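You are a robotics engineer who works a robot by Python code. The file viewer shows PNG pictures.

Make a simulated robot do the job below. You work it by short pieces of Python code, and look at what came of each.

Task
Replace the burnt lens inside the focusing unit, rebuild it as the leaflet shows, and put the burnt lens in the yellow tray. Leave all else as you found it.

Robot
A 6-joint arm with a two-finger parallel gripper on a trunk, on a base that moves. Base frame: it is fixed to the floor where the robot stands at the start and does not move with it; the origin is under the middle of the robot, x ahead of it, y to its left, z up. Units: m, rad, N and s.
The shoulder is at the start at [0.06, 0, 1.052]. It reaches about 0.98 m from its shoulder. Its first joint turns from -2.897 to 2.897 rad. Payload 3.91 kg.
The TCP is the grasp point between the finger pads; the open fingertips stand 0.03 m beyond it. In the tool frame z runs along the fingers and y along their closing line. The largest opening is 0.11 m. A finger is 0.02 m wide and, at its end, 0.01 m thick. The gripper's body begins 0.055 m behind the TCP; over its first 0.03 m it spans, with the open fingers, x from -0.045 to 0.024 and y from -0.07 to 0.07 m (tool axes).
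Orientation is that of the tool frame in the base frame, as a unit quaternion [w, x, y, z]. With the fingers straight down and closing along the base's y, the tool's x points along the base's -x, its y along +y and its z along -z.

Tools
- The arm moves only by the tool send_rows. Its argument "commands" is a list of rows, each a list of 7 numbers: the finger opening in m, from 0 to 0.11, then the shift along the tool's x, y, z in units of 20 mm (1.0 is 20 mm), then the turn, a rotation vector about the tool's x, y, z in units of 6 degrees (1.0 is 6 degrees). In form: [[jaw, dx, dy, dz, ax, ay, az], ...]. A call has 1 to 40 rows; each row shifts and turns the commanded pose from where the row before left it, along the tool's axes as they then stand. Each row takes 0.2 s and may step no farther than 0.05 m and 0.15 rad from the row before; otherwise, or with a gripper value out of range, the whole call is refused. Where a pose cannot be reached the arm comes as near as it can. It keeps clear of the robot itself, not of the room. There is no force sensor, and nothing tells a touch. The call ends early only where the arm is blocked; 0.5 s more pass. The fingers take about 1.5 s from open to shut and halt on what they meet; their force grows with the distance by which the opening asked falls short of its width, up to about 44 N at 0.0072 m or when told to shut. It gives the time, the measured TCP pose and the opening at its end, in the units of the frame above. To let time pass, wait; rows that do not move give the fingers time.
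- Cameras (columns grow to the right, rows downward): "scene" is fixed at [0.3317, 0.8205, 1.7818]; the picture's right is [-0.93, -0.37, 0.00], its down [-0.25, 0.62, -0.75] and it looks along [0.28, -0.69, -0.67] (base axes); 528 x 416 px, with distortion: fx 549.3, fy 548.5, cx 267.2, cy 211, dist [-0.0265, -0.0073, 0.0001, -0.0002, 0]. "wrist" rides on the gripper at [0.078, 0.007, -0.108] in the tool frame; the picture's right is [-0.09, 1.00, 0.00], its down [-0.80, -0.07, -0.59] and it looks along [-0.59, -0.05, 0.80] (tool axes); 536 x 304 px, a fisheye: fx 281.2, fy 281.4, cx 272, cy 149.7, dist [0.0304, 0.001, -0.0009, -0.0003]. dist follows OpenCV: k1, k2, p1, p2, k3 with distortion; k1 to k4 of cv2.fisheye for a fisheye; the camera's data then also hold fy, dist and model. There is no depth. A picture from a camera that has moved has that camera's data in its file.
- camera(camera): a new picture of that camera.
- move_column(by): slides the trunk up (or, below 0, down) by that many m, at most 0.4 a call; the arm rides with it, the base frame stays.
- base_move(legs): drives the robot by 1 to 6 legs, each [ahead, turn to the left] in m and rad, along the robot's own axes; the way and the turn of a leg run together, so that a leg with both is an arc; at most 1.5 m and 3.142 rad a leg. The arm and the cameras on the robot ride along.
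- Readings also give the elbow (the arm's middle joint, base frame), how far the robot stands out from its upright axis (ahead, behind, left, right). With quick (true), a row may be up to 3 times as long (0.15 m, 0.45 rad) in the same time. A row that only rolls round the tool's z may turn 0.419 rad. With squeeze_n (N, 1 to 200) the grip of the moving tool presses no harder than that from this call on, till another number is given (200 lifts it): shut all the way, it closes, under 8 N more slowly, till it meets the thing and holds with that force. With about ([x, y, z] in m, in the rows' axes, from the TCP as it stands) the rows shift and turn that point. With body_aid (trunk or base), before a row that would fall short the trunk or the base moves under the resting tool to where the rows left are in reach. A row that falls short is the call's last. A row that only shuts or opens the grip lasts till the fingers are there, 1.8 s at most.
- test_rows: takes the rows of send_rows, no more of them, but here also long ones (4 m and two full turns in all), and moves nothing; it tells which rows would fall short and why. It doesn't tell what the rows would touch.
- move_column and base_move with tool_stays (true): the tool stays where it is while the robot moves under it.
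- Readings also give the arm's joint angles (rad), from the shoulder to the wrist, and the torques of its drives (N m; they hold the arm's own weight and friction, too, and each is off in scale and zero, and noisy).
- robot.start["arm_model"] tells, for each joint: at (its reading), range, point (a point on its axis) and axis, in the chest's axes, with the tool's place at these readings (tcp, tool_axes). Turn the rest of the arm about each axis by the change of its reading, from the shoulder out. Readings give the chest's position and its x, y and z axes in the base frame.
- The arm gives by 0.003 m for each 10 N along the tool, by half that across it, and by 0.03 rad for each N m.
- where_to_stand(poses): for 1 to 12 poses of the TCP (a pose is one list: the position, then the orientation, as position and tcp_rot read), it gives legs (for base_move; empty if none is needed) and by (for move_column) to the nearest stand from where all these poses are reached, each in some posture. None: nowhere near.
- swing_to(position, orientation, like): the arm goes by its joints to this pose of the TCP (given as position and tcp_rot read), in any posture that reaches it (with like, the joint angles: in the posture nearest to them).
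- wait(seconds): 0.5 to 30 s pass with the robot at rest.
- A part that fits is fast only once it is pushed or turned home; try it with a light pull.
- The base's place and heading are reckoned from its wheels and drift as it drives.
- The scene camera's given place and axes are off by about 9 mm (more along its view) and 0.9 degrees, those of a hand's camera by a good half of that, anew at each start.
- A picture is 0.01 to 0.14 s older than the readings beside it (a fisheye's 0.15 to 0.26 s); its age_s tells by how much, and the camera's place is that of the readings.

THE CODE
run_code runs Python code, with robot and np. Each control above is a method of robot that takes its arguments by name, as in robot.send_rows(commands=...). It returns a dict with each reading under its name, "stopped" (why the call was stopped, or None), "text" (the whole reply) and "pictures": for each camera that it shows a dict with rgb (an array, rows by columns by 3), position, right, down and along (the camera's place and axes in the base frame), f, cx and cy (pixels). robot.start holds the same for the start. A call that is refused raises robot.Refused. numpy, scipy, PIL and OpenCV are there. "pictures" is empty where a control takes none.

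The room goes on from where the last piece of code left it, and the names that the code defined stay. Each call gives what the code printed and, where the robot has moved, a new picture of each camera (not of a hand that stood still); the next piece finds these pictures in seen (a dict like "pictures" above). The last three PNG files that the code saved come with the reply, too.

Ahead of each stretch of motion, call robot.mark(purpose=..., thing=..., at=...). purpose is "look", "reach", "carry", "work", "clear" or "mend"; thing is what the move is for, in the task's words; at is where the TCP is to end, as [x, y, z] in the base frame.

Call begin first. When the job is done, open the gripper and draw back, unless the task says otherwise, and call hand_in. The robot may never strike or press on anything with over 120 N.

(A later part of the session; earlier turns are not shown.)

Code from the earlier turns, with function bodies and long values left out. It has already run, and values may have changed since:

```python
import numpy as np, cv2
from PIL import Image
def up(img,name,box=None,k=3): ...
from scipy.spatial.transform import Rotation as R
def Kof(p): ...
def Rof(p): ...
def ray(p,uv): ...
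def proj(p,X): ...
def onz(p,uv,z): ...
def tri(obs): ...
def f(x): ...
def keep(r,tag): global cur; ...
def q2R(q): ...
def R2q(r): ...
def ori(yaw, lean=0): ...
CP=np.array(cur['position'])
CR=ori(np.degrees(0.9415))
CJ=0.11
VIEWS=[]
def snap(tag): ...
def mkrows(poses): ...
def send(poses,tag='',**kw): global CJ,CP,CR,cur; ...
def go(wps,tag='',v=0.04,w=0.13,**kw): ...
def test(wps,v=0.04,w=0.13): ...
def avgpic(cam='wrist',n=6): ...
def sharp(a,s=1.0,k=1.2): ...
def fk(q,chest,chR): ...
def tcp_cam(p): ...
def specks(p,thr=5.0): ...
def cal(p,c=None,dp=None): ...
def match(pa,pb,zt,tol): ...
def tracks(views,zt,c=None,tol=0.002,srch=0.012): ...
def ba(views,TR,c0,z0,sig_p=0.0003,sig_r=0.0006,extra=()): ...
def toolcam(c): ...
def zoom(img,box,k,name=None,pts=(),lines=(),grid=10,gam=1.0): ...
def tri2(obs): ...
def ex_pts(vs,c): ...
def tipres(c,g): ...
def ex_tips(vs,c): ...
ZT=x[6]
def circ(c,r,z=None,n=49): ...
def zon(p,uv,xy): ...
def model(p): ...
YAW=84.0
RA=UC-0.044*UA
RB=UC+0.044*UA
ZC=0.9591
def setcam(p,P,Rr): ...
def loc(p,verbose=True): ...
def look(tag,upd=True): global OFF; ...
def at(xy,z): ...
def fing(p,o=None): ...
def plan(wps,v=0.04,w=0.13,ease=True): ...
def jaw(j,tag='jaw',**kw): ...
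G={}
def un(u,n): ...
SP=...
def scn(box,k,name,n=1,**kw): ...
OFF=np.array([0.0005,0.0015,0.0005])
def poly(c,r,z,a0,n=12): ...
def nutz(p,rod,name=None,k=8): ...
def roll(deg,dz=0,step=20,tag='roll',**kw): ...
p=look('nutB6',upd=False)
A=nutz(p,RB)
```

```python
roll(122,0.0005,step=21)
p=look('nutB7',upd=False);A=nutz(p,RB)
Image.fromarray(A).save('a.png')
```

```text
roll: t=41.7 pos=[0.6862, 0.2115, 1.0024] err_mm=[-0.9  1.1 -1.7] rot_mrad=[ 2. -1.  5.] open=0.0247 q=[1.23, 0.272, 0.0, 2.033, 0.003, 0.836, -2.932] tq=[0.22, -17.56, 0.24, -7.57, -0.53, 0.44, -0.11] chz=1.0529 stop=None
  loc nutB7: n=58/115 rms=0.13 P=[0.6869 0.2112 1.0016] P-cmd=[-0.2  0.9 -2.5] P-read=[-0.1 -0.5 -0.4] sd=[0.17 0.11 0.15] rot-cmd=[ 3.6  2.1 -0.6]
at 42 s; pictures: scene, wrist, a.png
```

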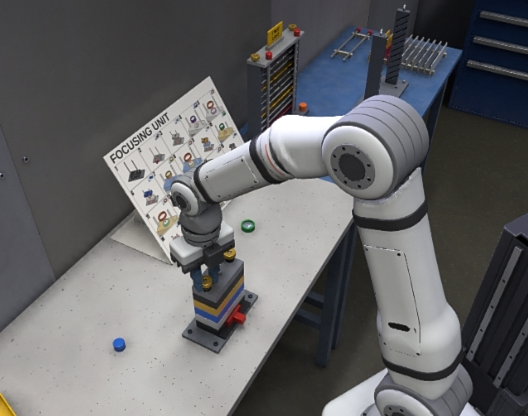

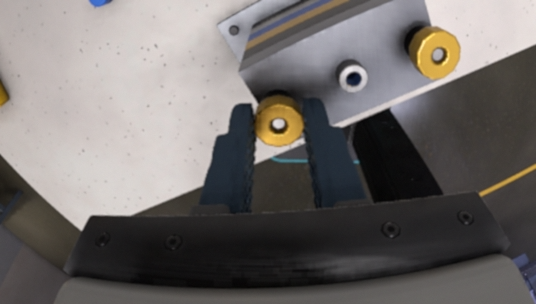

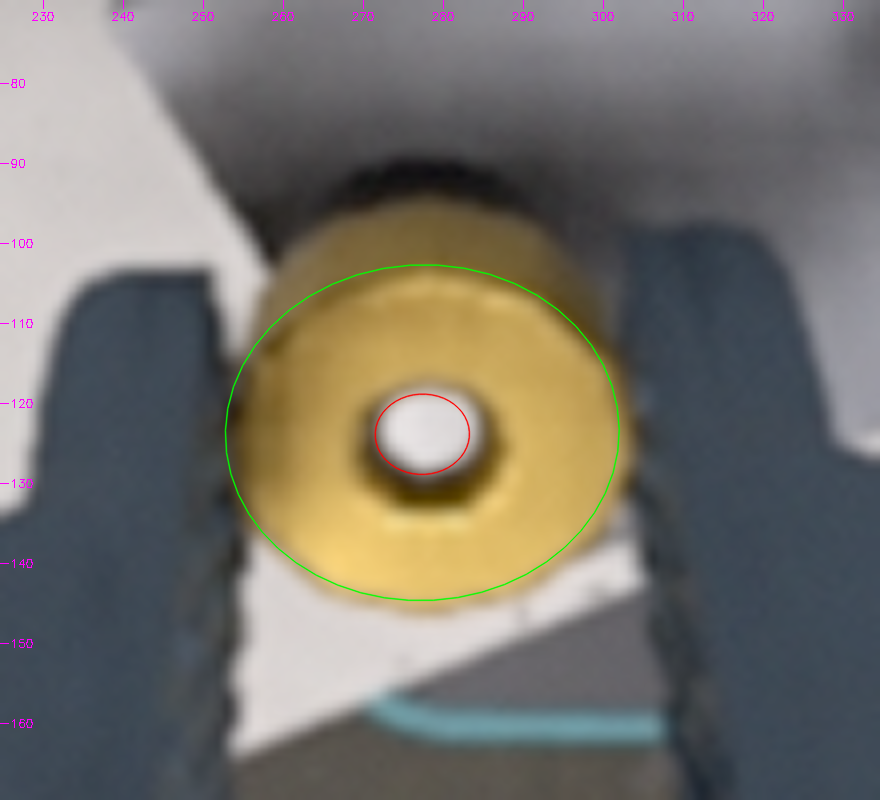

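```python
TURN={'B':332}
def rewind(deg,zc,rod,op=0.033):
    send([(np.array([CP[0],CP[1],zc]),CR,CJ),(np.array([CP[0],CP[1],zc]),CR,op)],'open')
    roll(deg,0,step=23.4,tag='rewind')
rewind(-332,1.0016,RB)
p=look('nutB8',upd=False);A=nutz(p,RB)
jaw(0.0,'grip')
roll(166,0.003,step=21)
p=look('nutB9',upd=False);B=nutz(p,RB)
Image.fromarray(np.hstack([A,B])).save('a.png')
```

```text
open: t=42.5 pos=[0.6875, 0.2124, 1.0015] err_mm=[ 0.4  2.  -0.1] rot_mrad=[ 2. -1.  5.] open=0.0326 q=[1.23, 0.276, 0.0, 2.033, 0.003, 0.833, -2.932] tq=[-0.67, -15.82, 0.31, -6.33, 0.04, -0.06, -0.02] chz=1.0514 stop=None
rewind: t=46.3 pos=[0.6869, 0.2113, 1.0024] err_mm=[-0.2  0.9  0.8] rot_mrad=[ 4. -0.  1.] open=0.0326 q=[1.23, 0.274, 0.0, 2.028, 0.003, 0.841, 2.866] tq=[-0.4, -15.97, 0.35, -7.03, 0.04, 0.09, -0.15] chz=1.0514 stop=None
  loc nutB8: n=56/114 rms=0.14 P=[0.687  0.2107 1.0017] P-cmd=[-0.1  0.4  0.1] P-read=[-0.2 -0.9 -0.6] sd=[0.21 0.13 0.06] rot-cmd=[ 4.1  4.  10.1]
grip: t=47.1 pos=[0.6869, 0.2116, 1.0025] err_mm=[-0.2  1.2  0.9] rot_mrad=[ 4. -0.  3.] open=0.0242 q=[1.23, 0.274, 0.0, 2.028, 0.005, 0.841, 2.866] tq=[-0.07, -14.95, 0.24, -6.91, -0.04, 0.14, -0.05] chz=1.0514 stop=None
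roll: t=49.5 pos=[0.6873, 0.212, 1.0033] err_mm=[ 0.2  1.6 -1.3] rot_mrad=[-2.  0.  5.] open=0.0241 q=[1.229, 0.272, 0.0, 2.03, -0.002, 0.84, -0.03] tq=[0.08, -17.4, 0.55, -6.92, -0.08, 0.39, -0.08] chz=1.0514 stop=None
  loc nutB9: n=83/150 rms=0.14 P=[0.6883 0.2113 1.0027] P-cmd=[ 1.2  0.9 -1.9] P-read=[ 0.8 -0.4 -0.9] sd=[0.11 0.11 0.07] rot-cmd=[-3.3 -1.9 -4.8]
at 49 s; pictures: scene, wrist, a.png
```

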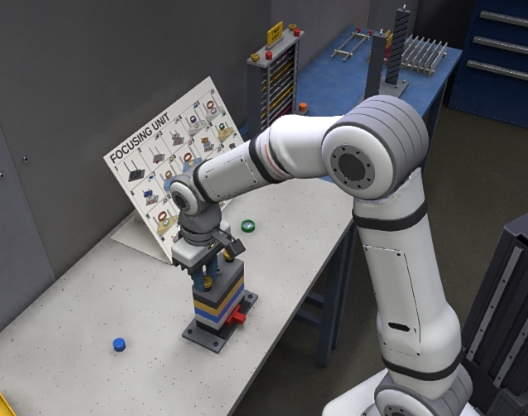

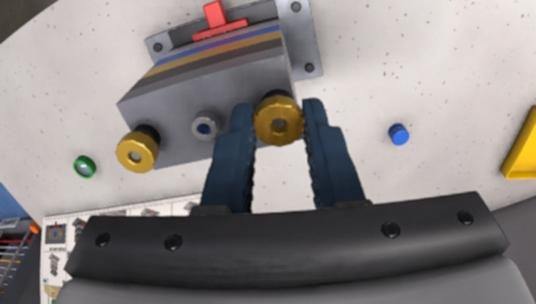

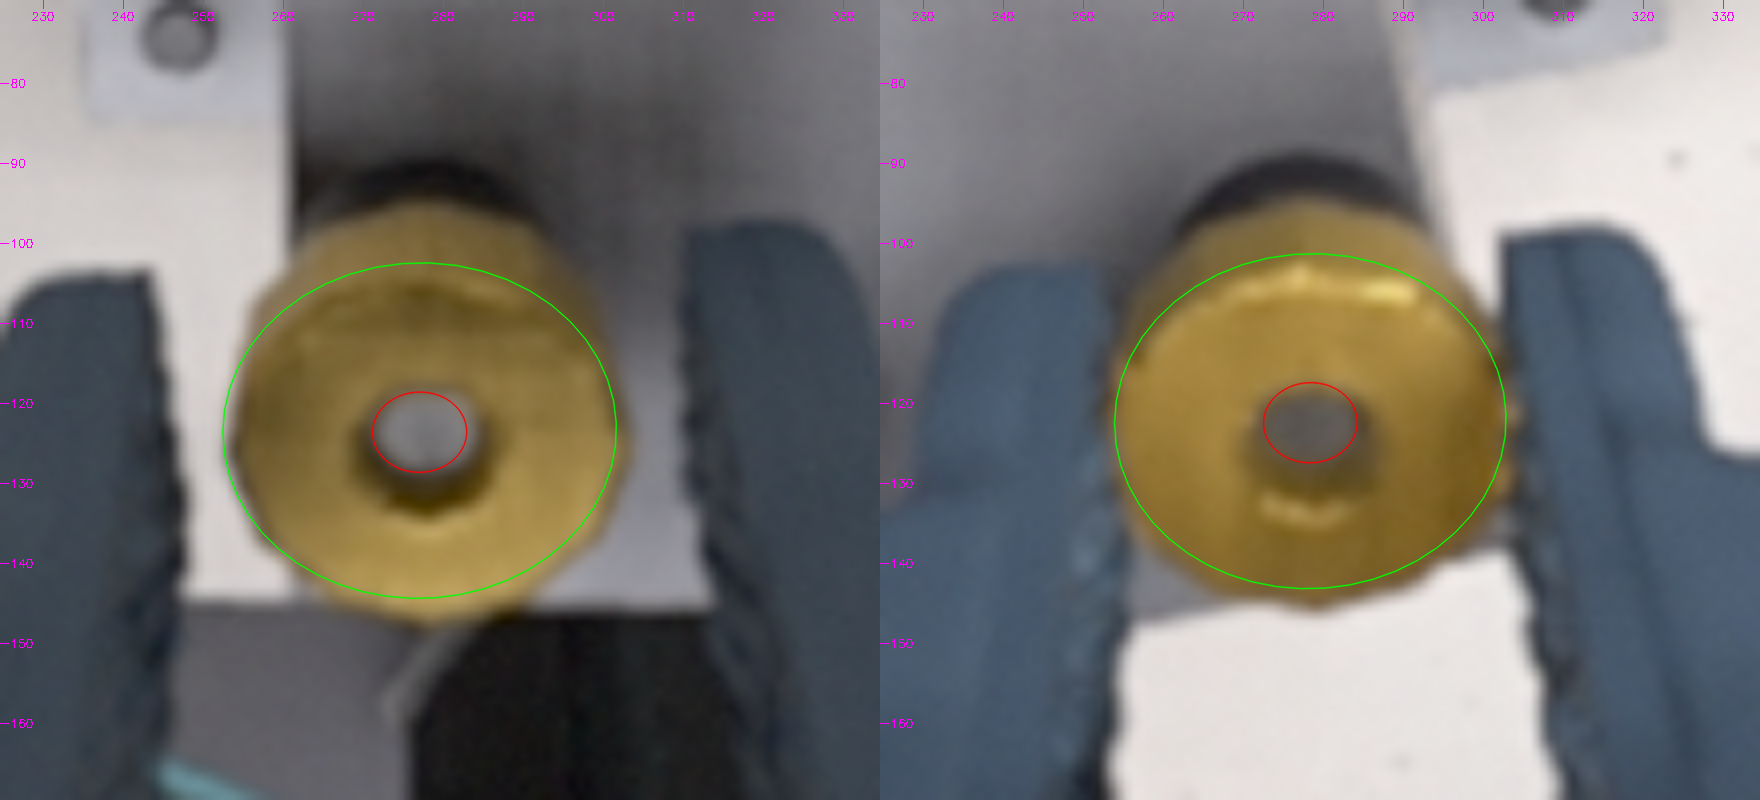

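```python
roll(166,0.0012,step=21)
TURN['B']+=332
p=look('nutB10',upd=False);B=nutz(p,RB,'a.png')
```

```text
roll: t=51.7 pos=[0.6871, 0.2113, 1.0035] err_mm=[ 0.   0.9 -2.3] rot_mrad=[3. 5. 7.] open=0.0241 q=[1.23, 0.272, 0.0, 2.026, 0.003, 0.848, -2.934] tq=[0.38, -18.26, 0.24, -9.6, -0.38, -0.23, 0.05] chz=1.0514 stop=None
  loc nutB10: n=57/113 rms=0.14 P=[0.6873 0.211  1.0033] P-cmd=[ 0.2  0.6 -2.5] P-read=[-0.1 -0.4 -0.5] sd=[0.18 0.12 0.16] rot-cmd=[  4.5   5.7 -19.2]
at 52 s; pictures: scene, wrist, a.png
```

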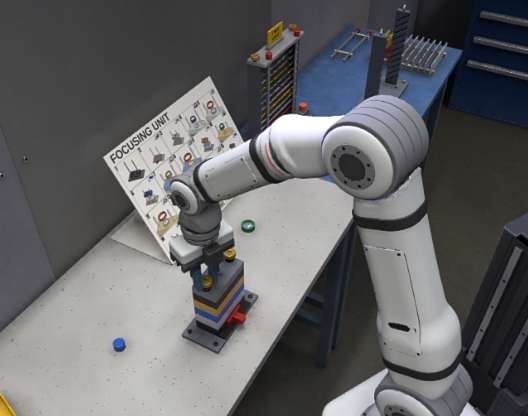

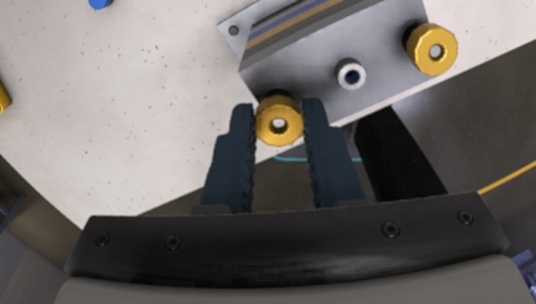

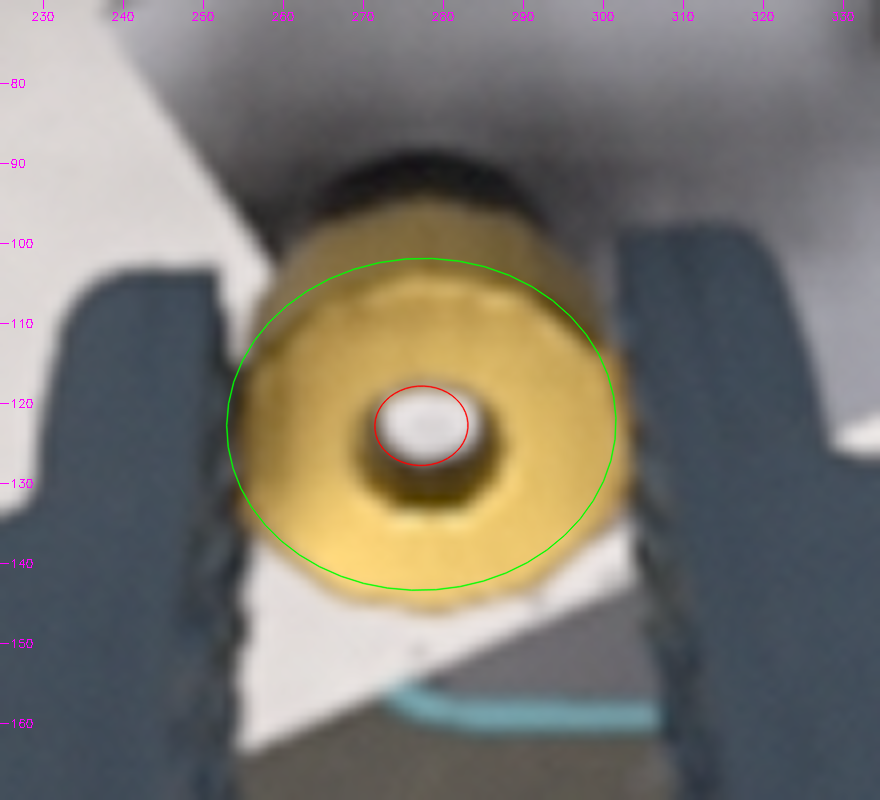

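```python
rewind(-332,1.0032,RB)
jaw(0.0,'grip')
p0=look('nutB11',upd=False)
for k,(a,dz) in enumerate([(111,0.003),(111,0.0005),(110,0.0005)]):
    roll(a,dz,step=23);TURN['B']+=a
    p=look('nutB12_%d'%k,upd=False)
    if (p['P']-p['cp'])[2]>-1.0e-3: print('free?');break
B=nutz(p,RB,'a.png');print(TURN)
```

```text
open: t=52.4 pos=[0.6879, 0.2115, 1.0042] err_mm=[0.8 1.1 1. ] rot_mrad=[-2.  1.  7.] open=0.0331 q=[1.23, 0.274, 0.0, 2.026, -0.002, 0.843, -2.929] tq=[-0.4, -15.13, 0.47, -6.89, 0.13, 0.05, -0.04] chz=1.0515 stop=None
rewind: t=56.0 pos=[0.6862, 0.2121, 1.004] err_mm=[-0.9  1.7  0.8] rot_mrad=[2. 2. 1.] open=0.0331 q=[1.229, 0.274, 0.0, 2.026, 0.002, 0.843, 2.871] tq=[-0.66, -14.98, 0.34, -7.13, -0.04, -0.03, -0.13] chz=1.0514 stop=None
grip: t=56.8 pos=[0.6864, 0.2116, 1.0037] err_mm=[-0.7  1.2  0.5] rot_mrad=[0. 2. 1.] open=0.0241 q=[1.229, 0.274, 0.0, 2.026, 0.0, 0.843, 2.869] tq=[-1.03, -15.77, 0.46, -6.35, 0.54, 0.05, -0.09] chz=1.0514 stop=None
  loc nutB11: n=55/116 rms=0.13 P=[0.6877 0.2109 1.0026] P-cmd=[ 0.6  0.6 -0.6] P-read=[ 0.6 -1.2 -0.6] sd=[0.21 0.13 0.06] rot-cmd=[1.1 5.3 6.2]
roll: t=58.6 pos=[0.6862, 0.2116, 1.0041] err_mm=[-0.9  1.2 -2.1] rot_mrad=[-3. -0.  4.] open=0.023 q=[1.227, 0.271, 0.0, 2.03, -0.005, 0.84, 0.935] tq=[-0.58, -19.05, 0.31, -9.33, 0.17, -0.07, -0.11] chz=1.0514 stop=None
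  loc nutB12_0: n=36/94 rms=0.20 P=[0.688  0.2111 1.002 ] P-cmd=[ 0.9  0.7 -4.2] P-read=[ 1.5 -0.8 -1.8] sd=[0.17 0.26 0.3 ] rot-cmd=[-8.5 -2.2 -6.2]
roll: t=60.3 pos=[0.6862, 0.2116, 1.0045] err_mm=[-0.9  1.2 -2.2] rot_mrad=[ 4. -0. 10.] open=0.023 q=[1.23, 0.271, 0.0, 2.028, 0.005, 0.841, -1.016] tq=[0.26, -19.15, 0.33, -10.17, -0.55, -0.42, -0.11] chz=1.0514 stop=None
  loc nutB12_1: n=53/148 rms=0.16 P=[0.6878 0.2114 1.0036] P-cmd=[ 0.7  1.1 -3.1] P-read=[0.3 0.2 0.2] sd=[0.17 0.17 0.13] rot-cmd=[ 4.5 -3.1 -1.4]
roll: t=61.9 pos=[0.6874, 0.2117, 1.0042] err_mm=[ 0.3  1.3 -3. ] rot_mrad=[1. 2. 7.] open=0.023 q=[1.229, 0.271, 0.0, 2.028, 0.0, 0.846, -2.927] tq=[-1.45, -19.53, 0.4, -8.97, 0.57, 0.23, 0.06] chz=1.0514 stop=None
  loc nutB12_2: n=58/115 rms=0.14 P=[0.6876 0.211  1.0037] P-cmd=[ 0.5  0.6 -3.5] P-read=[-0.2 -1.1 -0.6] sd=[0.18 0.11 0.15] rot-cmd=[  2.7   6.2 -22.9]
{'B': 996}
at 62 s; pictures: scene, wrist, a.png
```

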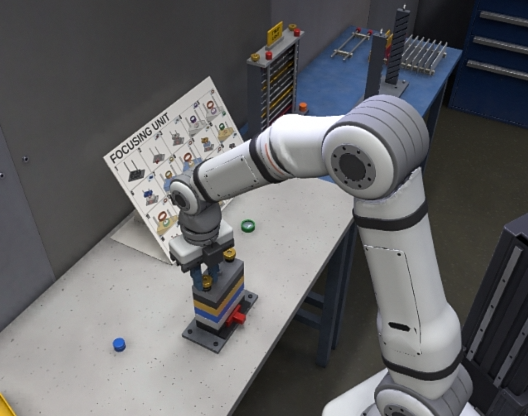

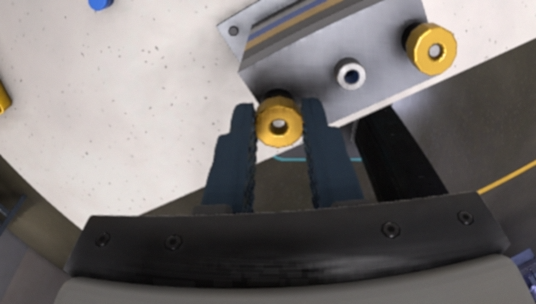

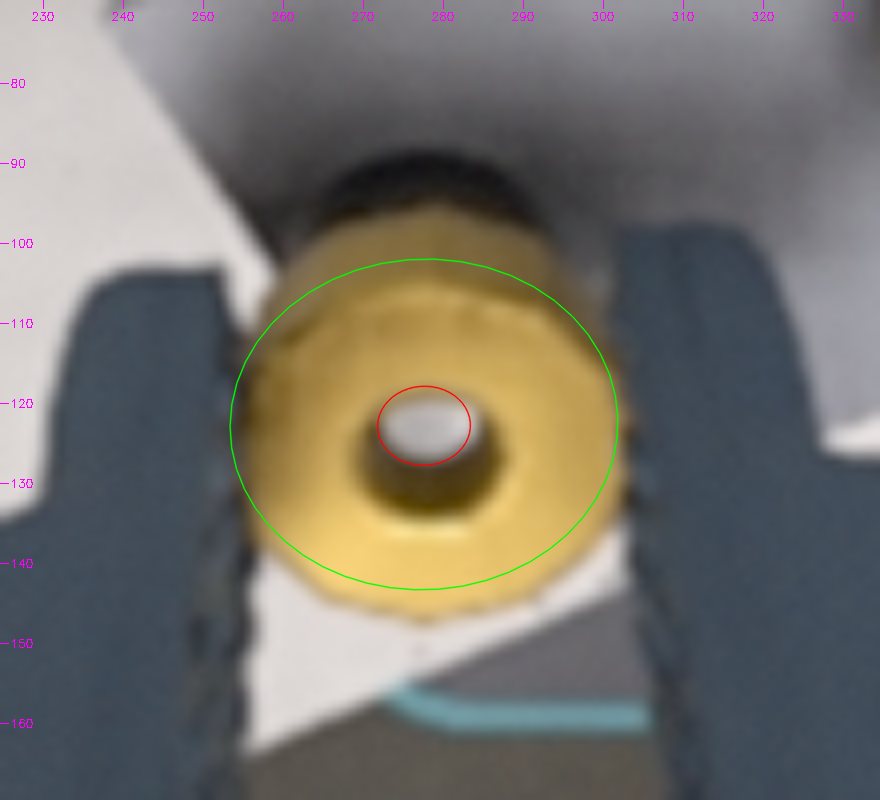

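```python
def stroke(key,rod,parts=((166,0.003),(166,0.0008))):
    global OFF
    rise=TURN[key]/360*0.0015
    rewind(-332,1.0005+rise,rod)
    jaw(0.0,'grip')
    for k,(a,dz) in enumerate(parts):
        roll(a,dz,step=23);TURN[key]+=a
        p=look('nut%s_%d'%(key,TURN[key]),upd=False)
        if (p['P']-p['cp'])[2]>-1.0e-3: print('free?');break
    nutz(p,rod,'a.png');print(TURN);return p
p=stroke('B',RB)
```

```text
open: t=62.8 pos=[0.6868, 0.2123, 1.0063] err_mm=[-0.3  1.9  1.6] rot_mrad=[-0. -0.  9.] open=0.033 q=[1.227, 0.271, 0.0, 2.026, 0.0, 0.848, -2.927] tq=[-0.55, -14.99, 0.22, -6.62, 0.05, -0.03, 0.0] chz=1.0514 stop=None
rewind: t=66.7 pos=[0.687, 0.2114, 1.0046] err_mm=[-0.1  1.  -0.1] rot_mrad=[2. 4. 3.] open=0.033 q=[1.23, 0.271, 0.0, 2.028, 0.003, 0.846, 2.864] tq=[-0.95, -15.94, 0.29, -6.64, -0.01, -0.13, -0.13] chz=1.0514 stop=None
grip: t=67.4 pos=[0.687, 0.2114, 1.0045] err_mm=[-0.1  1.  -0.2] rot_mrad=[2. 2. 3.] open=0.0247 q=[1.23, 0.271, 0.0, 2.028, 0.003, 0.845, 2.864] tq=[-0.53, -15.41, 0.37, -6.59, 0.1, 0.01, -0.06] chz=1.0514 stop=None
roll: t=69.7 pos=[0.6888, 0.2114, 1.0046] err_mm=[ 1.7  1.  -3. ] rot_mrad=[-2.  0.  9.] open=0.0246 q=[1.229, 0.271, 0.0, 2.026, -0.002, 0.845, -0.033] tq=[0.22, -19.22, 0.21, -8.79, -0.35, 0.4, 0.02] chz=1.0517 stop=None
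  loc nutB_1162: n=82/151 rms=0.14 P=[0.6889 0.211  1.0041] P-cmd=[ 1.8  0.6 -3.5] P-read=[ 0.4  0.3 -0.2] sd=[0.11 0.11 0.07] rot-cmd=[ -2.1  -0.9 -19. ]
roll: t=72.1 pos=[0.6867, 0.2114, 1.0063] err_mm=[-0.4  1.  -2.1] rot_mrad=[5. 3. 3.] open=0.0246 q=[1.229, 0.269, 0.0, 2.028, 0.0, 0.848, -2.927] tq=[-0.35, -20.57, 0.49, -10.61, 0.35, -0.44, -0.16] chz=1.0517 stop=None
  loc nutB_1328: n=58/112 rms=0.13 P=[0.6867 0.2113 1.0047] P-cmd=[-0.3  1.  -3.7] P-read=[-0.3 -0.2 -1.1] sd=[0.17 0.12 0.12] rot-cmd=[3.  4.3 7. ]
{'B': 1328}
at 72 s; pictures: scene, wrist, a.png
```

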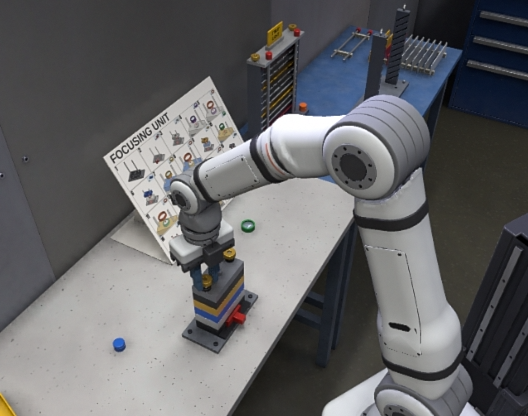

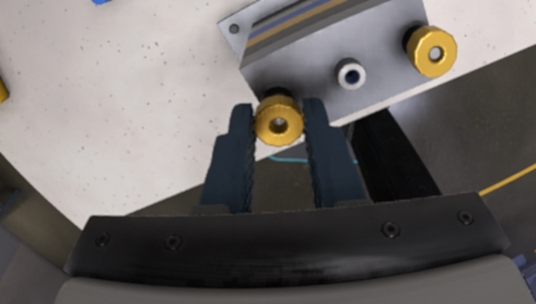

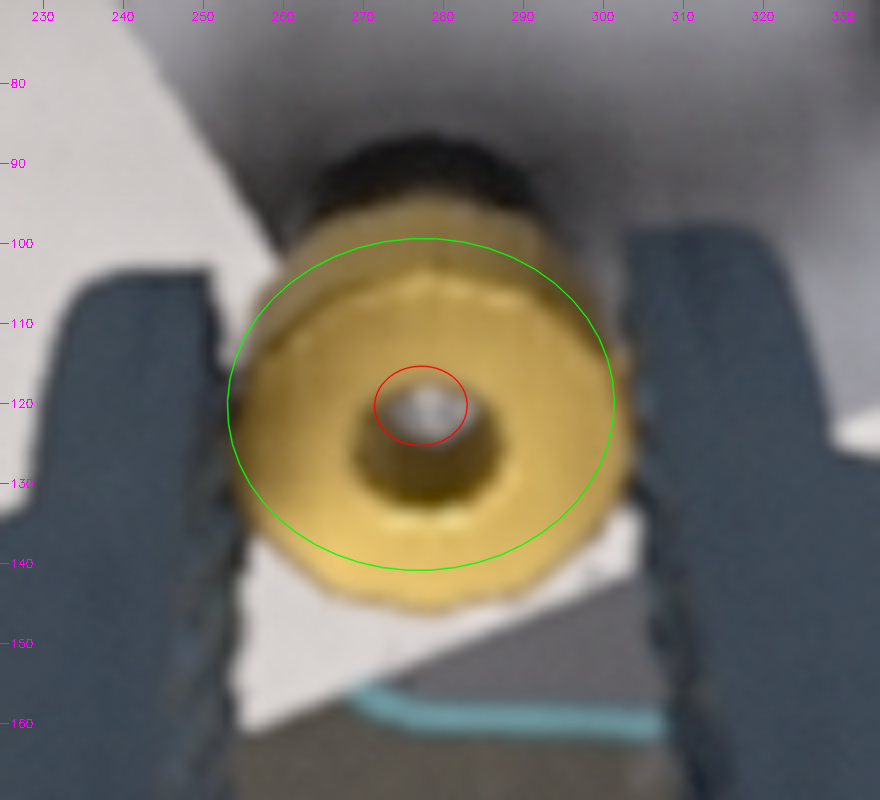

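```python
PITCH=0.00125
def stroke(key,rod,parts=((166,0.0028),(166,0.0006))):
    rise=TURN[key]/360*PITCH
    rewind(-332,1.0008+rise,rod)
    jaw(0.0,'grip');free=False
    for k,(a,dz) in enumerate(parts):
        roll(a,dz,step=23);TURN[key]+=a
        p=look('nut%s_%d'%(key,TURN[key]),upd=False)
        print('   rise expected',round(TURN[key]/360*PITCH*1000,1),'tcp rise',round((p['P'][2]-1.0005)*1000,1))
        if (p['P']-p['cp'])[2]>-1.2e-3: print('free?');free=True;break
    nutz(p,rod,'a.png');print(TURN);return p,free
for i in range(2):
    p,free=stroke('B',RB)
    if free: break
```

```text
open: t=72.8 pos=[0.6873, 0.2108, 1.0073] err_mm=[0.2 0.4 1.9] rot_mrad=[2. 1. 3.] open=0.0324 q=[1.23, 0.269, 0.0, 2.023, 0.0, 0.85, -2.93] tq=[-0.5, -15.01, 0.19, -6.85, -0.03, -0.09, 0.0] chz=1.0522 stop=None
rewind: t=76.5 pos=[0.6869, 0.2113, 1.007] err_mm=[-0.2  0.9  1.6] rot_mrad=[-4.  2.  5.] open=0.0324 q=[1.229, 0.267, 0.0, 2.026, -0.005, 0.846, 2.871] tq=[-0.65, -15.74, 0.56, -6.48, -0.08, -0.1, -0.12] chz=1.052 stop=None
grip: t=77.2 pos=[0.6873, 0.2115, 1.0083] err_mm=[0.2 1.1 2.9] rot_mrad=[-4.  2.  5.] open=0.0242 q=[1.227, 0.265, 0.0, 2.026, -0.003, 0.848, 2.871] tq=[-0.09, -15.3, 0.34, -7.0, -0.17, -0.17, -0.13] chz=1.052 stop=None
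roll: t=79.6 pos=[0.6878, 0.212, 1.0086] err_mm=[0.7 1.6 0.4] rot_mrad=[ 0.  2. 11.] open=0.0242 q=[1.23, 0.265, 0.0, 2.021, 0.002, 0.857, -0.038] tq=[0.34, -15.06, 0.53, -5.7, -0.17, 0.52, -0.06] chz=1.052 stop=None
  loc nutB_1494: n=83/144 rms=0.14 P=[0.6879 0.211  1.0082] P-cmd=[0.8 0.6 0. ] P-read=[-0.3 -0.7 -0.6] sd=[0.11 0.11 0.07] rot-cmd=[ 2.6 -3.1  2.4]
   rise expected 5.2 tcp rise 7.7
free?
{'B': 1494}
at 80 s; pictures: scene, wrist, a.png
```

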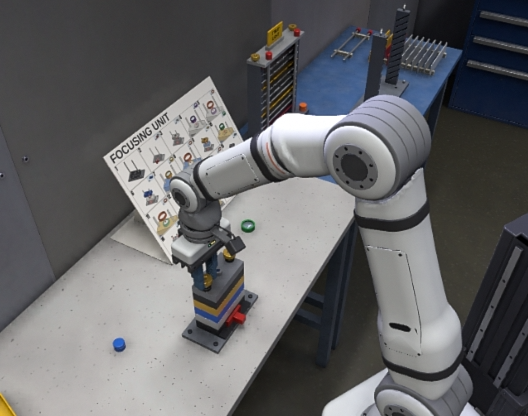

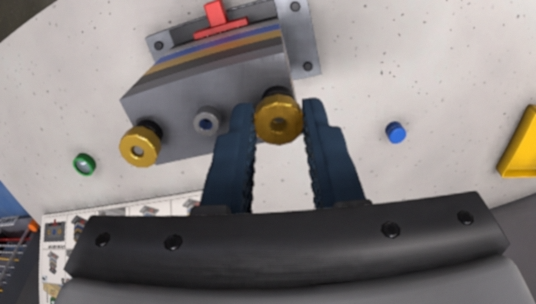

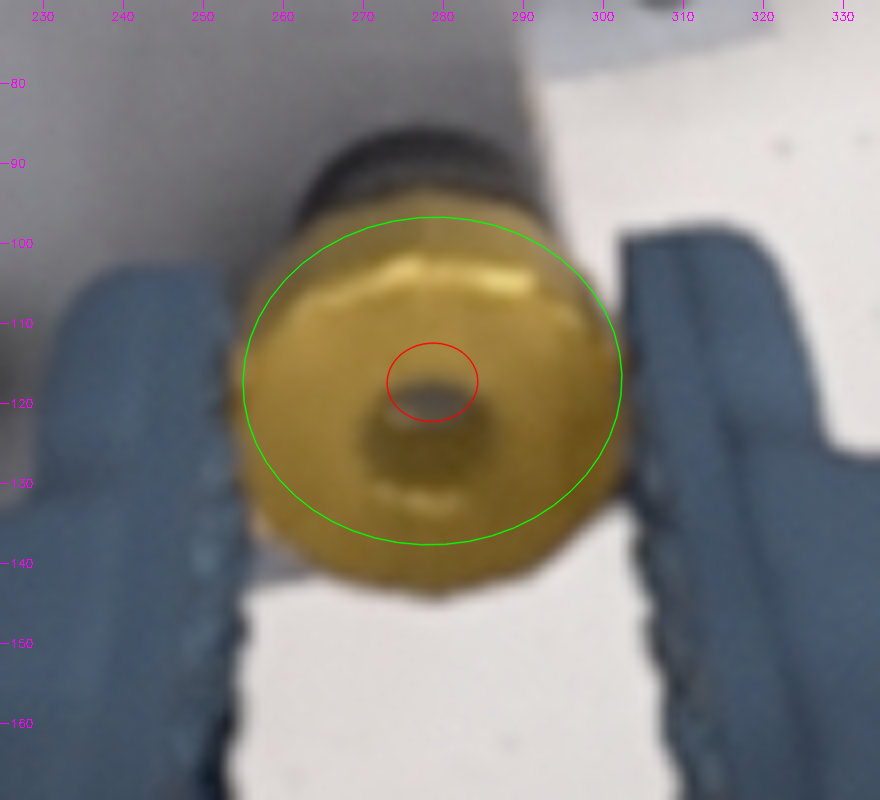

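```python
roll(99,0.0032,step=23);TURN['B']+=99
p=look('nutB_x',upd=False);nutz(p,RB,'a.png');print(TURN)
```

```text
roll: t=81.3 pos=[0.6865, 0.2125, 1.0115] err_mm=[-0.6  2.1  0.1] rot_mrad=[-3. -3. 11.] open=0.0233 q=[1.227, 0.257, 0.0, 2.025, -0.002, 0.857, -1.763] tq=[-1.01, -15.31, 0.25, -6.41, 0.49, 0.55, -0.02] chz=1.052 stop=None
  loc nutB_x: n=47/107 rms=0.18 P=[0.6869 0.2116 1.0117] P-cmd=[-0.2  1.2  0.3] P-read=[-0.1 -1.1  0.2] sd=[0.16 0.22 0.23] rot-cmd=[ 0.7 -0.1 -1. ]
{'B': 1593}
at 81 s; pictures: scene, wrist, a.png
```

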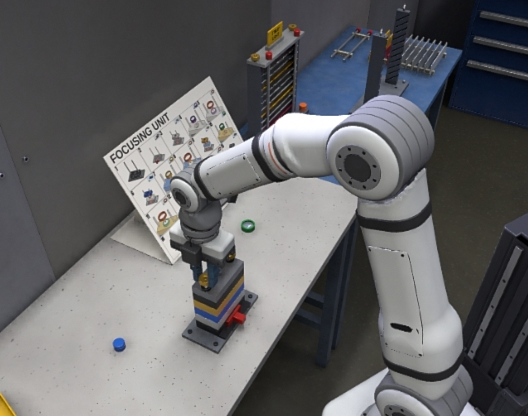

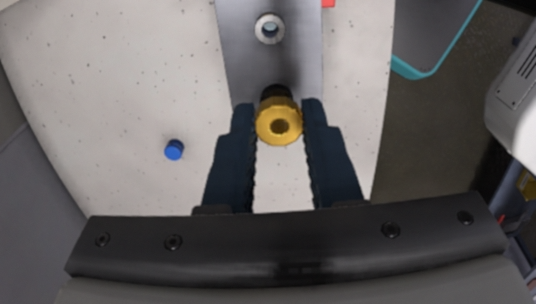

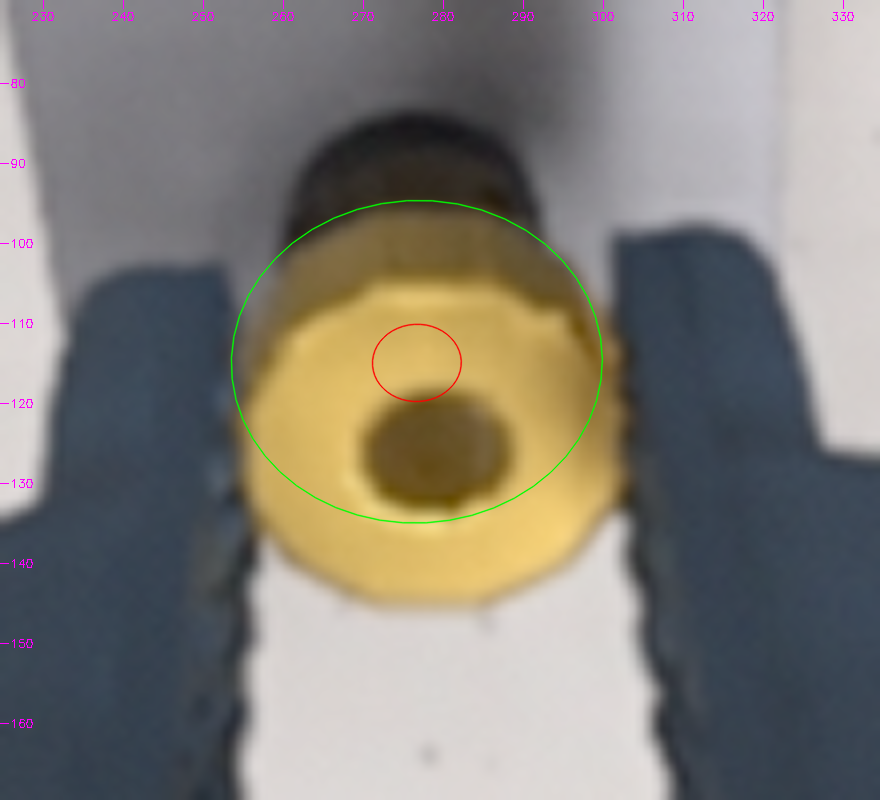

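```python
OFF=np.array([0.0003,0.0012,0.0003])
robot.mark(purpose='carry',thing='left brass nut',at=[*SP['nutB'],0.853])
print(np.degrees((CR*ori(YAW).inv()).as_rotvec()))
go([(CP+[0,0,0.02],ori(YAW),None),(at(un(0.06,0.06),1.03),None,None)],'lift nutB',v=[0.012,0.035])
p=look('nutB_lift',upd=False)
L=[proj(p['c'],circ(RB,0.0095,ZC)),proj(p['c'],circ(RB,0.0095,ZC+0.008)),proj(p['c'],circ(RB,0.004,ZC+0.0213))]
zoom(p['rgb'],(230,10,430,170),8,'a.png',lines=L,gam=0.6)
_=scn((150,230,260,320),11,'b.png')
```

```text
[0. 0. 0.]
lift nutB: t=82.8 pos=[0.7489, 0.2219, 1.0304] err_mm=[0.3 2.  0.7] rot_mrad=[-1.  1.  8.] open=0.0232 q=[1.175, 0.358, 0.0, 1.817, 0.002, 0.967, -1.709] tq=[-0.11, -17.6, 0.36, -7.45, 0.16, -0.08, -0.17] chz=1.052 stop=None
  loc nutB_lift: n=41/114 rms=0.20 P=[0.7475 0.2213 1.0297] P-cmd=[-1.1  1.4  0. ] P-read=[-1.2 -0.1  0. ] sd=[0.23 0.21 0.24] rot-cmd=[ 3.   1.4 13. ]
at 83 s; pictures: scene, wrist, a.png, b.png
```

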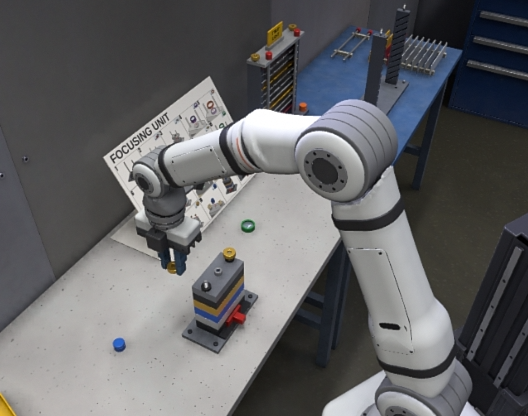

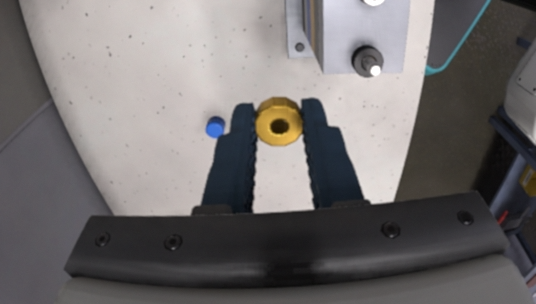

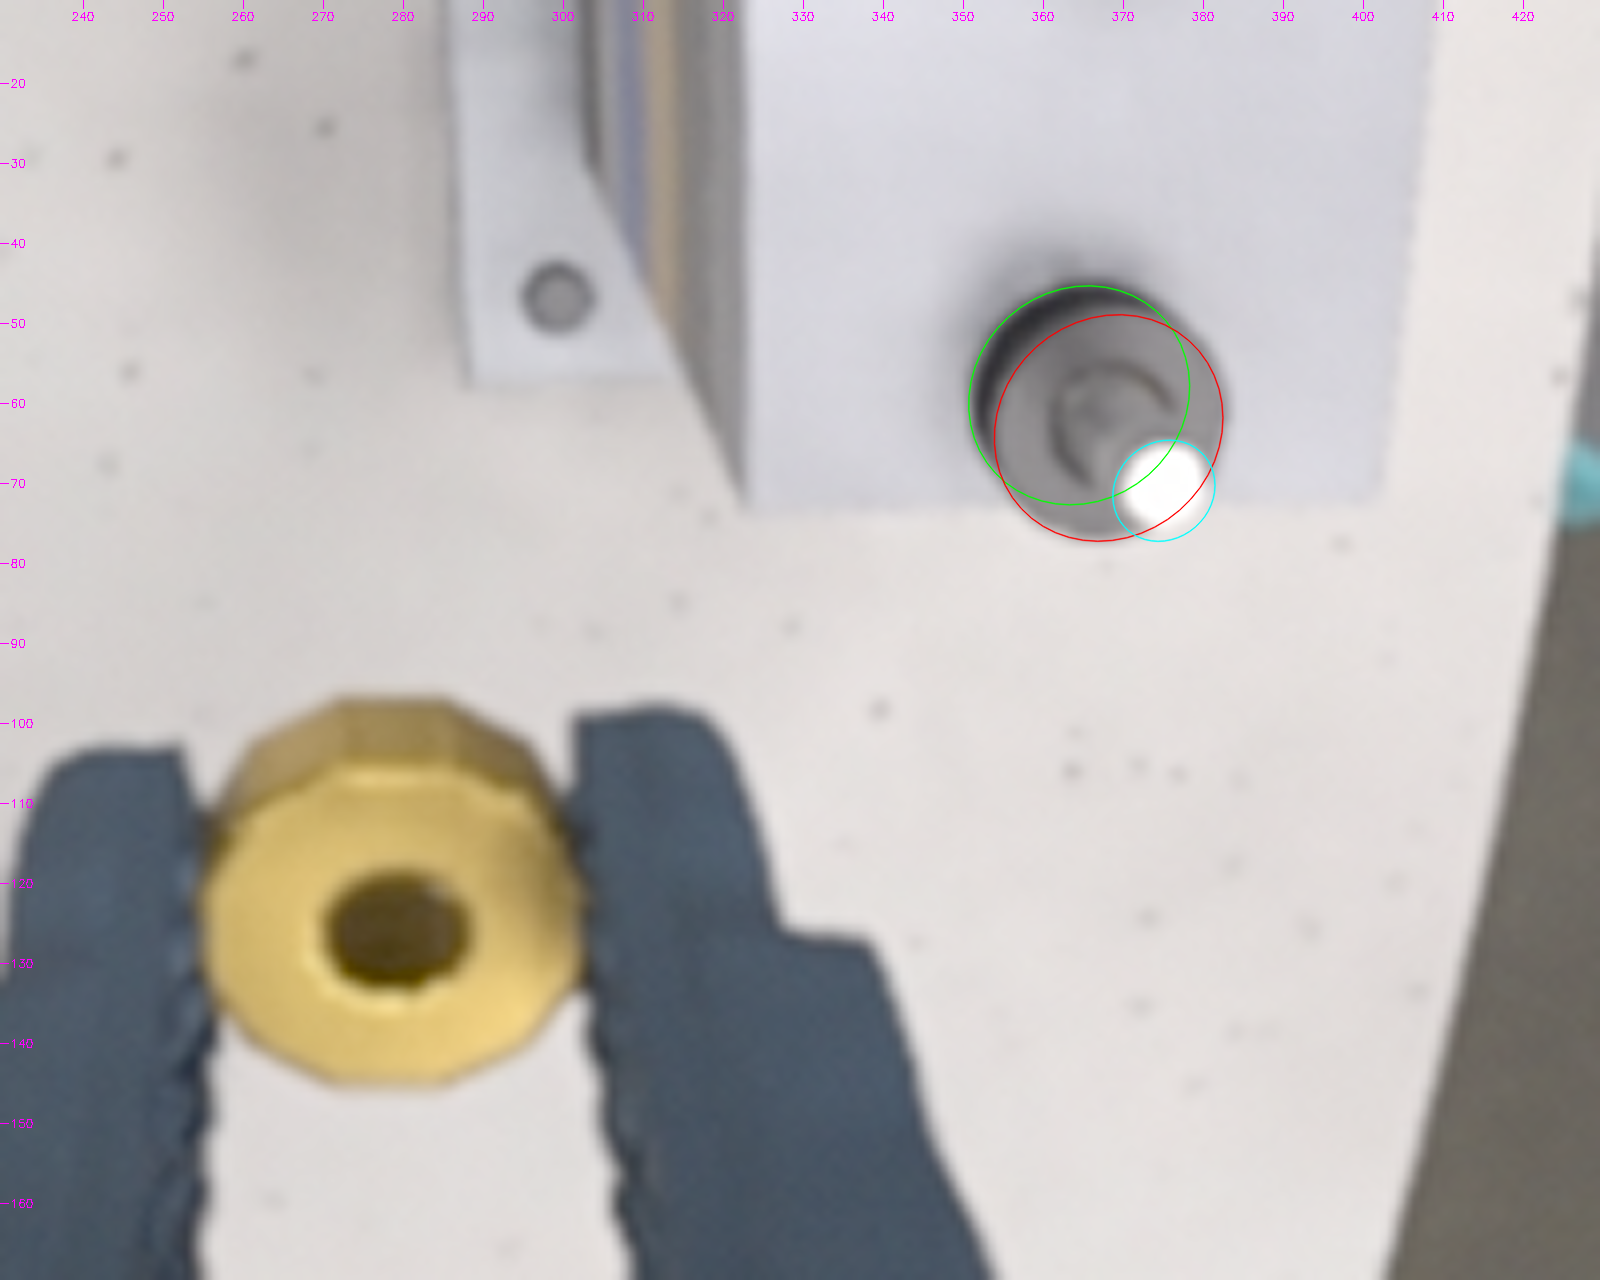

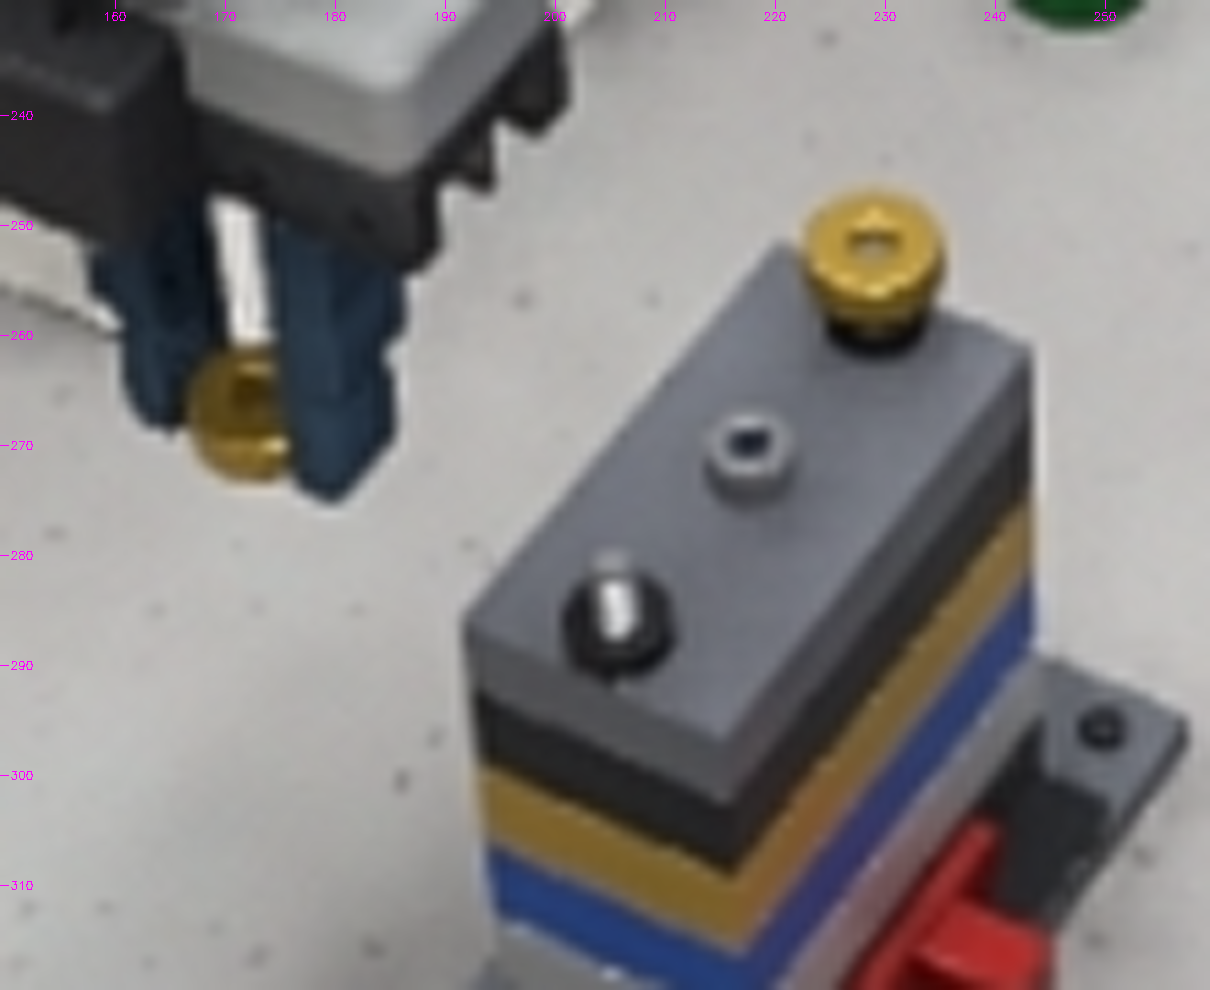

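```python
def setdown(name,h,via=(),op=0.04,press=0.0007,vv=0.04):
    xy=SP[name]
    go(list(via)+[(at(xy,ZT+h+0.045),None,None),(at(xy,ZT+h+0.007),None,None)],'to spot',v=[vv]*(len(via)+1)+[0.02])
    p=look(name+'_above')
    go([(at(xy,ZT+h-press),None,None)],'set '+name,v=0.005)
    p=look(name+'_set',upd=False)
    return p
def release(name,op):
    robot.mark(purpose='clear',thing=THING[name],at=[float(CP[0]),float(CP[1]),float(CP[2]+0.04)])
    jaw(op,'release '+name)
    p=look(name+'_rel',upd=False);G.setdefault(name,{}).update(Pt=p['P'].copy(),cpt=CP.copy(),imgt=p['rgb'].copy(),vt=p)
    return p
THING=dict(cap='blue cap',nutB='left brass nut',nutA='right brass nut',wB='left black washer',wA='right black washer',ring1='upper copper ring',red='red lens',ring2='lower copper ring',burnt='burnt lens',cover='grey cover',black='black plate',new='new green lens')
p=setdown('nutB',0.0344,via=[(at(un(0.11,0.13),0.97),None,None)])
A=zoom(p['rgb'],(225,70,335,170),8,gam=0.7)
Image.fromarray(A).save('a.png')
```

```text
to spot: t=85.0 pos=[0.8334, 0.2778, 0.862] err_mm=[-1.6  1.6  1.8] rot_mrad=[ 1. -1.  8.] open=0.0232 q=[1.045, 0.756, 0.0, 1.655, 0.002, 0.73, -1.58] tq=[-0.66, -24.58, 0.45, -6.27, 0.03, -0.06, -0.06] chz=1.052 stop=None
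  loc nutB_above: n=23/80 rms=0.25 P=[0.8349 0.2778 0.8602] P-cmd=[-0.   1.7 -0.1] P-read=[ 0.4 -0.3 -1.9] sd=[0.08 0.08 0.06] rot-cmd=[ 2.6 -0.5 10.8]
set nutB: t=85.8 pos=[0.835, 0.2765, 0.8549] err_mm=[-0.3  0.8  2. ] rot_mrad=[ 1. -1.  6.] open=0.0232 q=[1.047, 0.77, 0.0, 1.651, 0.002, 0.719, -1.581] tq=[-1.35, -22.58, 0.42, -5.15, 0.12, -0.15, -0.03] chz=1.0521 stop=None
  loc nutB_set: n=23/78 rms=0.25 P=[0.8356 0.2772 0.8541] P-cmd=[0.2 1.5 1.2] P-read=[-0.   0.6 -0.6] sd=[0.06 0.07 0.06] rot-cmd=[ 4.5 -2.6 11.2]
at 86 s; pictures: scene, wrist, a.png
```

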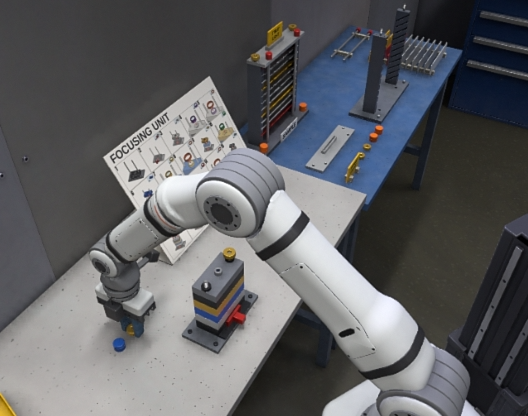

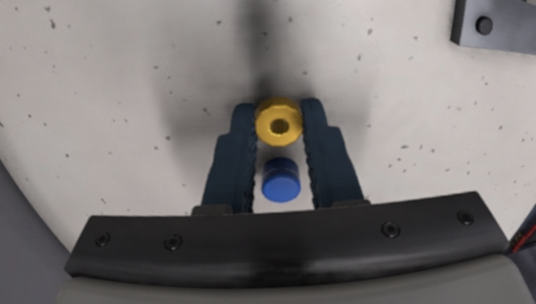

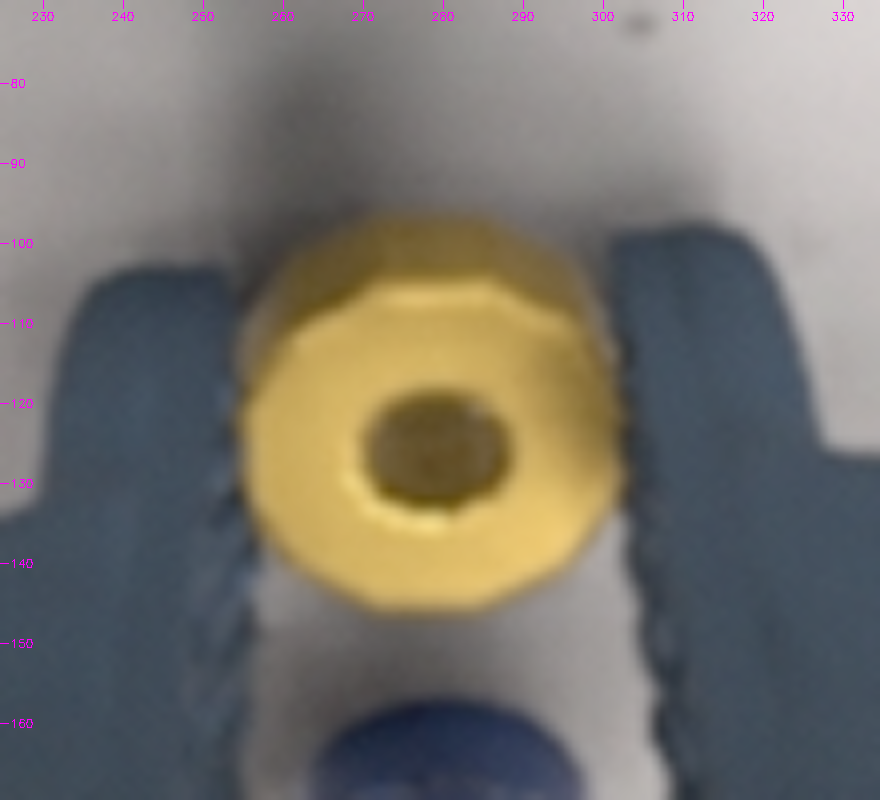

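```python
p=release('nutB',0.038)
A=zoom(p['rgb'],(225,70,335,170),8,gam=0.7)
def nutfit(p,xy,z,show=False):
    # silhouette of the far half of the nut's top, on the plane z -> flats' direction
    ang=np.arange(0,360,2.);rr=np.arange(0.009,0.016,0.0001)
    P=np.stack([xy[0]+np.outer(np.cos(np.radians(ang)),rr),xy[1]+np.outer(np.sin(np.radians(ang)),rr),np.full((len(ang),len(rr)),z)],-1)
    U=proj(p['c'],P.reshape(-1,3)).reshape(len(ang),len(rr),2).astype(np.float32)
    im=p['rgb'].astype(np.float32);yel=(im[...,0]+im[...,1])/2-im[...,2]
    S=cv2.remap(yel,U[...,0],U[...,1],cv2.INTER_CUBIC)
    d=-np.gradient(S,axis=1);d=np.clip(d,0,None)**3;rad=(d*rr).sum(1)/d.sum(1)
    v=np.array(xy)-p['c']['position'][:2];a0=np.degrees(np.arctan2(v[1],v[0]));m=np.cos(np.radians(ang-a0))>0.15
    a=np.radians(ang[m]);M=np.c_[np.ones(m.sum()),np.cos(a),np.sin(a),np.cos(12*a),np.sin(12*a)]
    c=np.linalg.lstsq(M,rad[m],rcond=None)[0]
    return dict(r=c[0],vertex=(np.degrees(np.arctan2(c[4],c[3]))/12)%30,amp=np.hypot(c[3],c[4]),dxy=c[1:3])
for v in VIEWS:
    if v['tag'] in('cap5','cap6','cap3','nutB9','nutB6','nutB7'): print(v['tag'],nutfit(v,RA,ZC+0.0215))
Image.fromarray(A).save('a.png')
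```

```text
release nutB: t=86.6 pos=[0.8347, 0.2764, 0.8546] err_mm=[-0.6  0.7  1.7] rot_mrad=[ 1. -1.  6.] open=0.0382 q=[1.047, 0.771, 0.0, 1.653, 0.002, 0.716, -1.581] tq=[-0.67, -24.14, 0.54, -5.88, 0.02, -0.01, -0.04] chz=1.052 stop=None
  loc nutB_rel: n=25/75 rms=0.29 P=[0.8359 0.2771 0.8527] P-cmd=[ 0.5  1.4 -0.1] P-read=[ 0.3  0.4 -1.2] sd=[0.06 0.06 0.06] rot-cmd=[ 3.2 -2.2 10.8]
cap3 {'r': np.float64(0.012544707025448729), 'vertex': np.float64(24.453623934881346), 'amp': np.float64(0.00014143472739580604), 'dxy': array([-0.    ,  0.0001])}
cap5 {'r': np.float64(0.012695645173226319), 'vertex': np.float64(25.108899950303297), 'amp': np.float64(0.0001305328257608754), 'dxy': array([-0.0001,  0.0002])}
cap6 {'r': np.float64(0.012579408629139205), 'vertex': np.float64(25.779640230418167), 'amp': np.float64(0.0001380326575284209), 'dxy': array([-0.0001,  0.0003])}
nutB6 {'r': np.float64(0.012529851944264704), 'vertex': np.float64(25.09457166794436), 'amp': np.float64(0.00011293816151804591), 'dxy': array([ 0.0008, -0.0006])}
nutB7 {'r': np.float64(0.012518762930742082), 'vertex': np.float64(26.957205583290225), 'amp': np.float64(0.0001110533752684401), 'dxy': array([-0.0007, -0.0011])}
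nutB9 {'r': np.float64(0.012278637954531466), 'vertex': np.float64(24.2403890290668), 'amp': np.float64(6.52804057261609e-05), 'dxy': array([ 0.0007, -0.0014])}
at 87 s; pictures: scene, wrist, a.png
```

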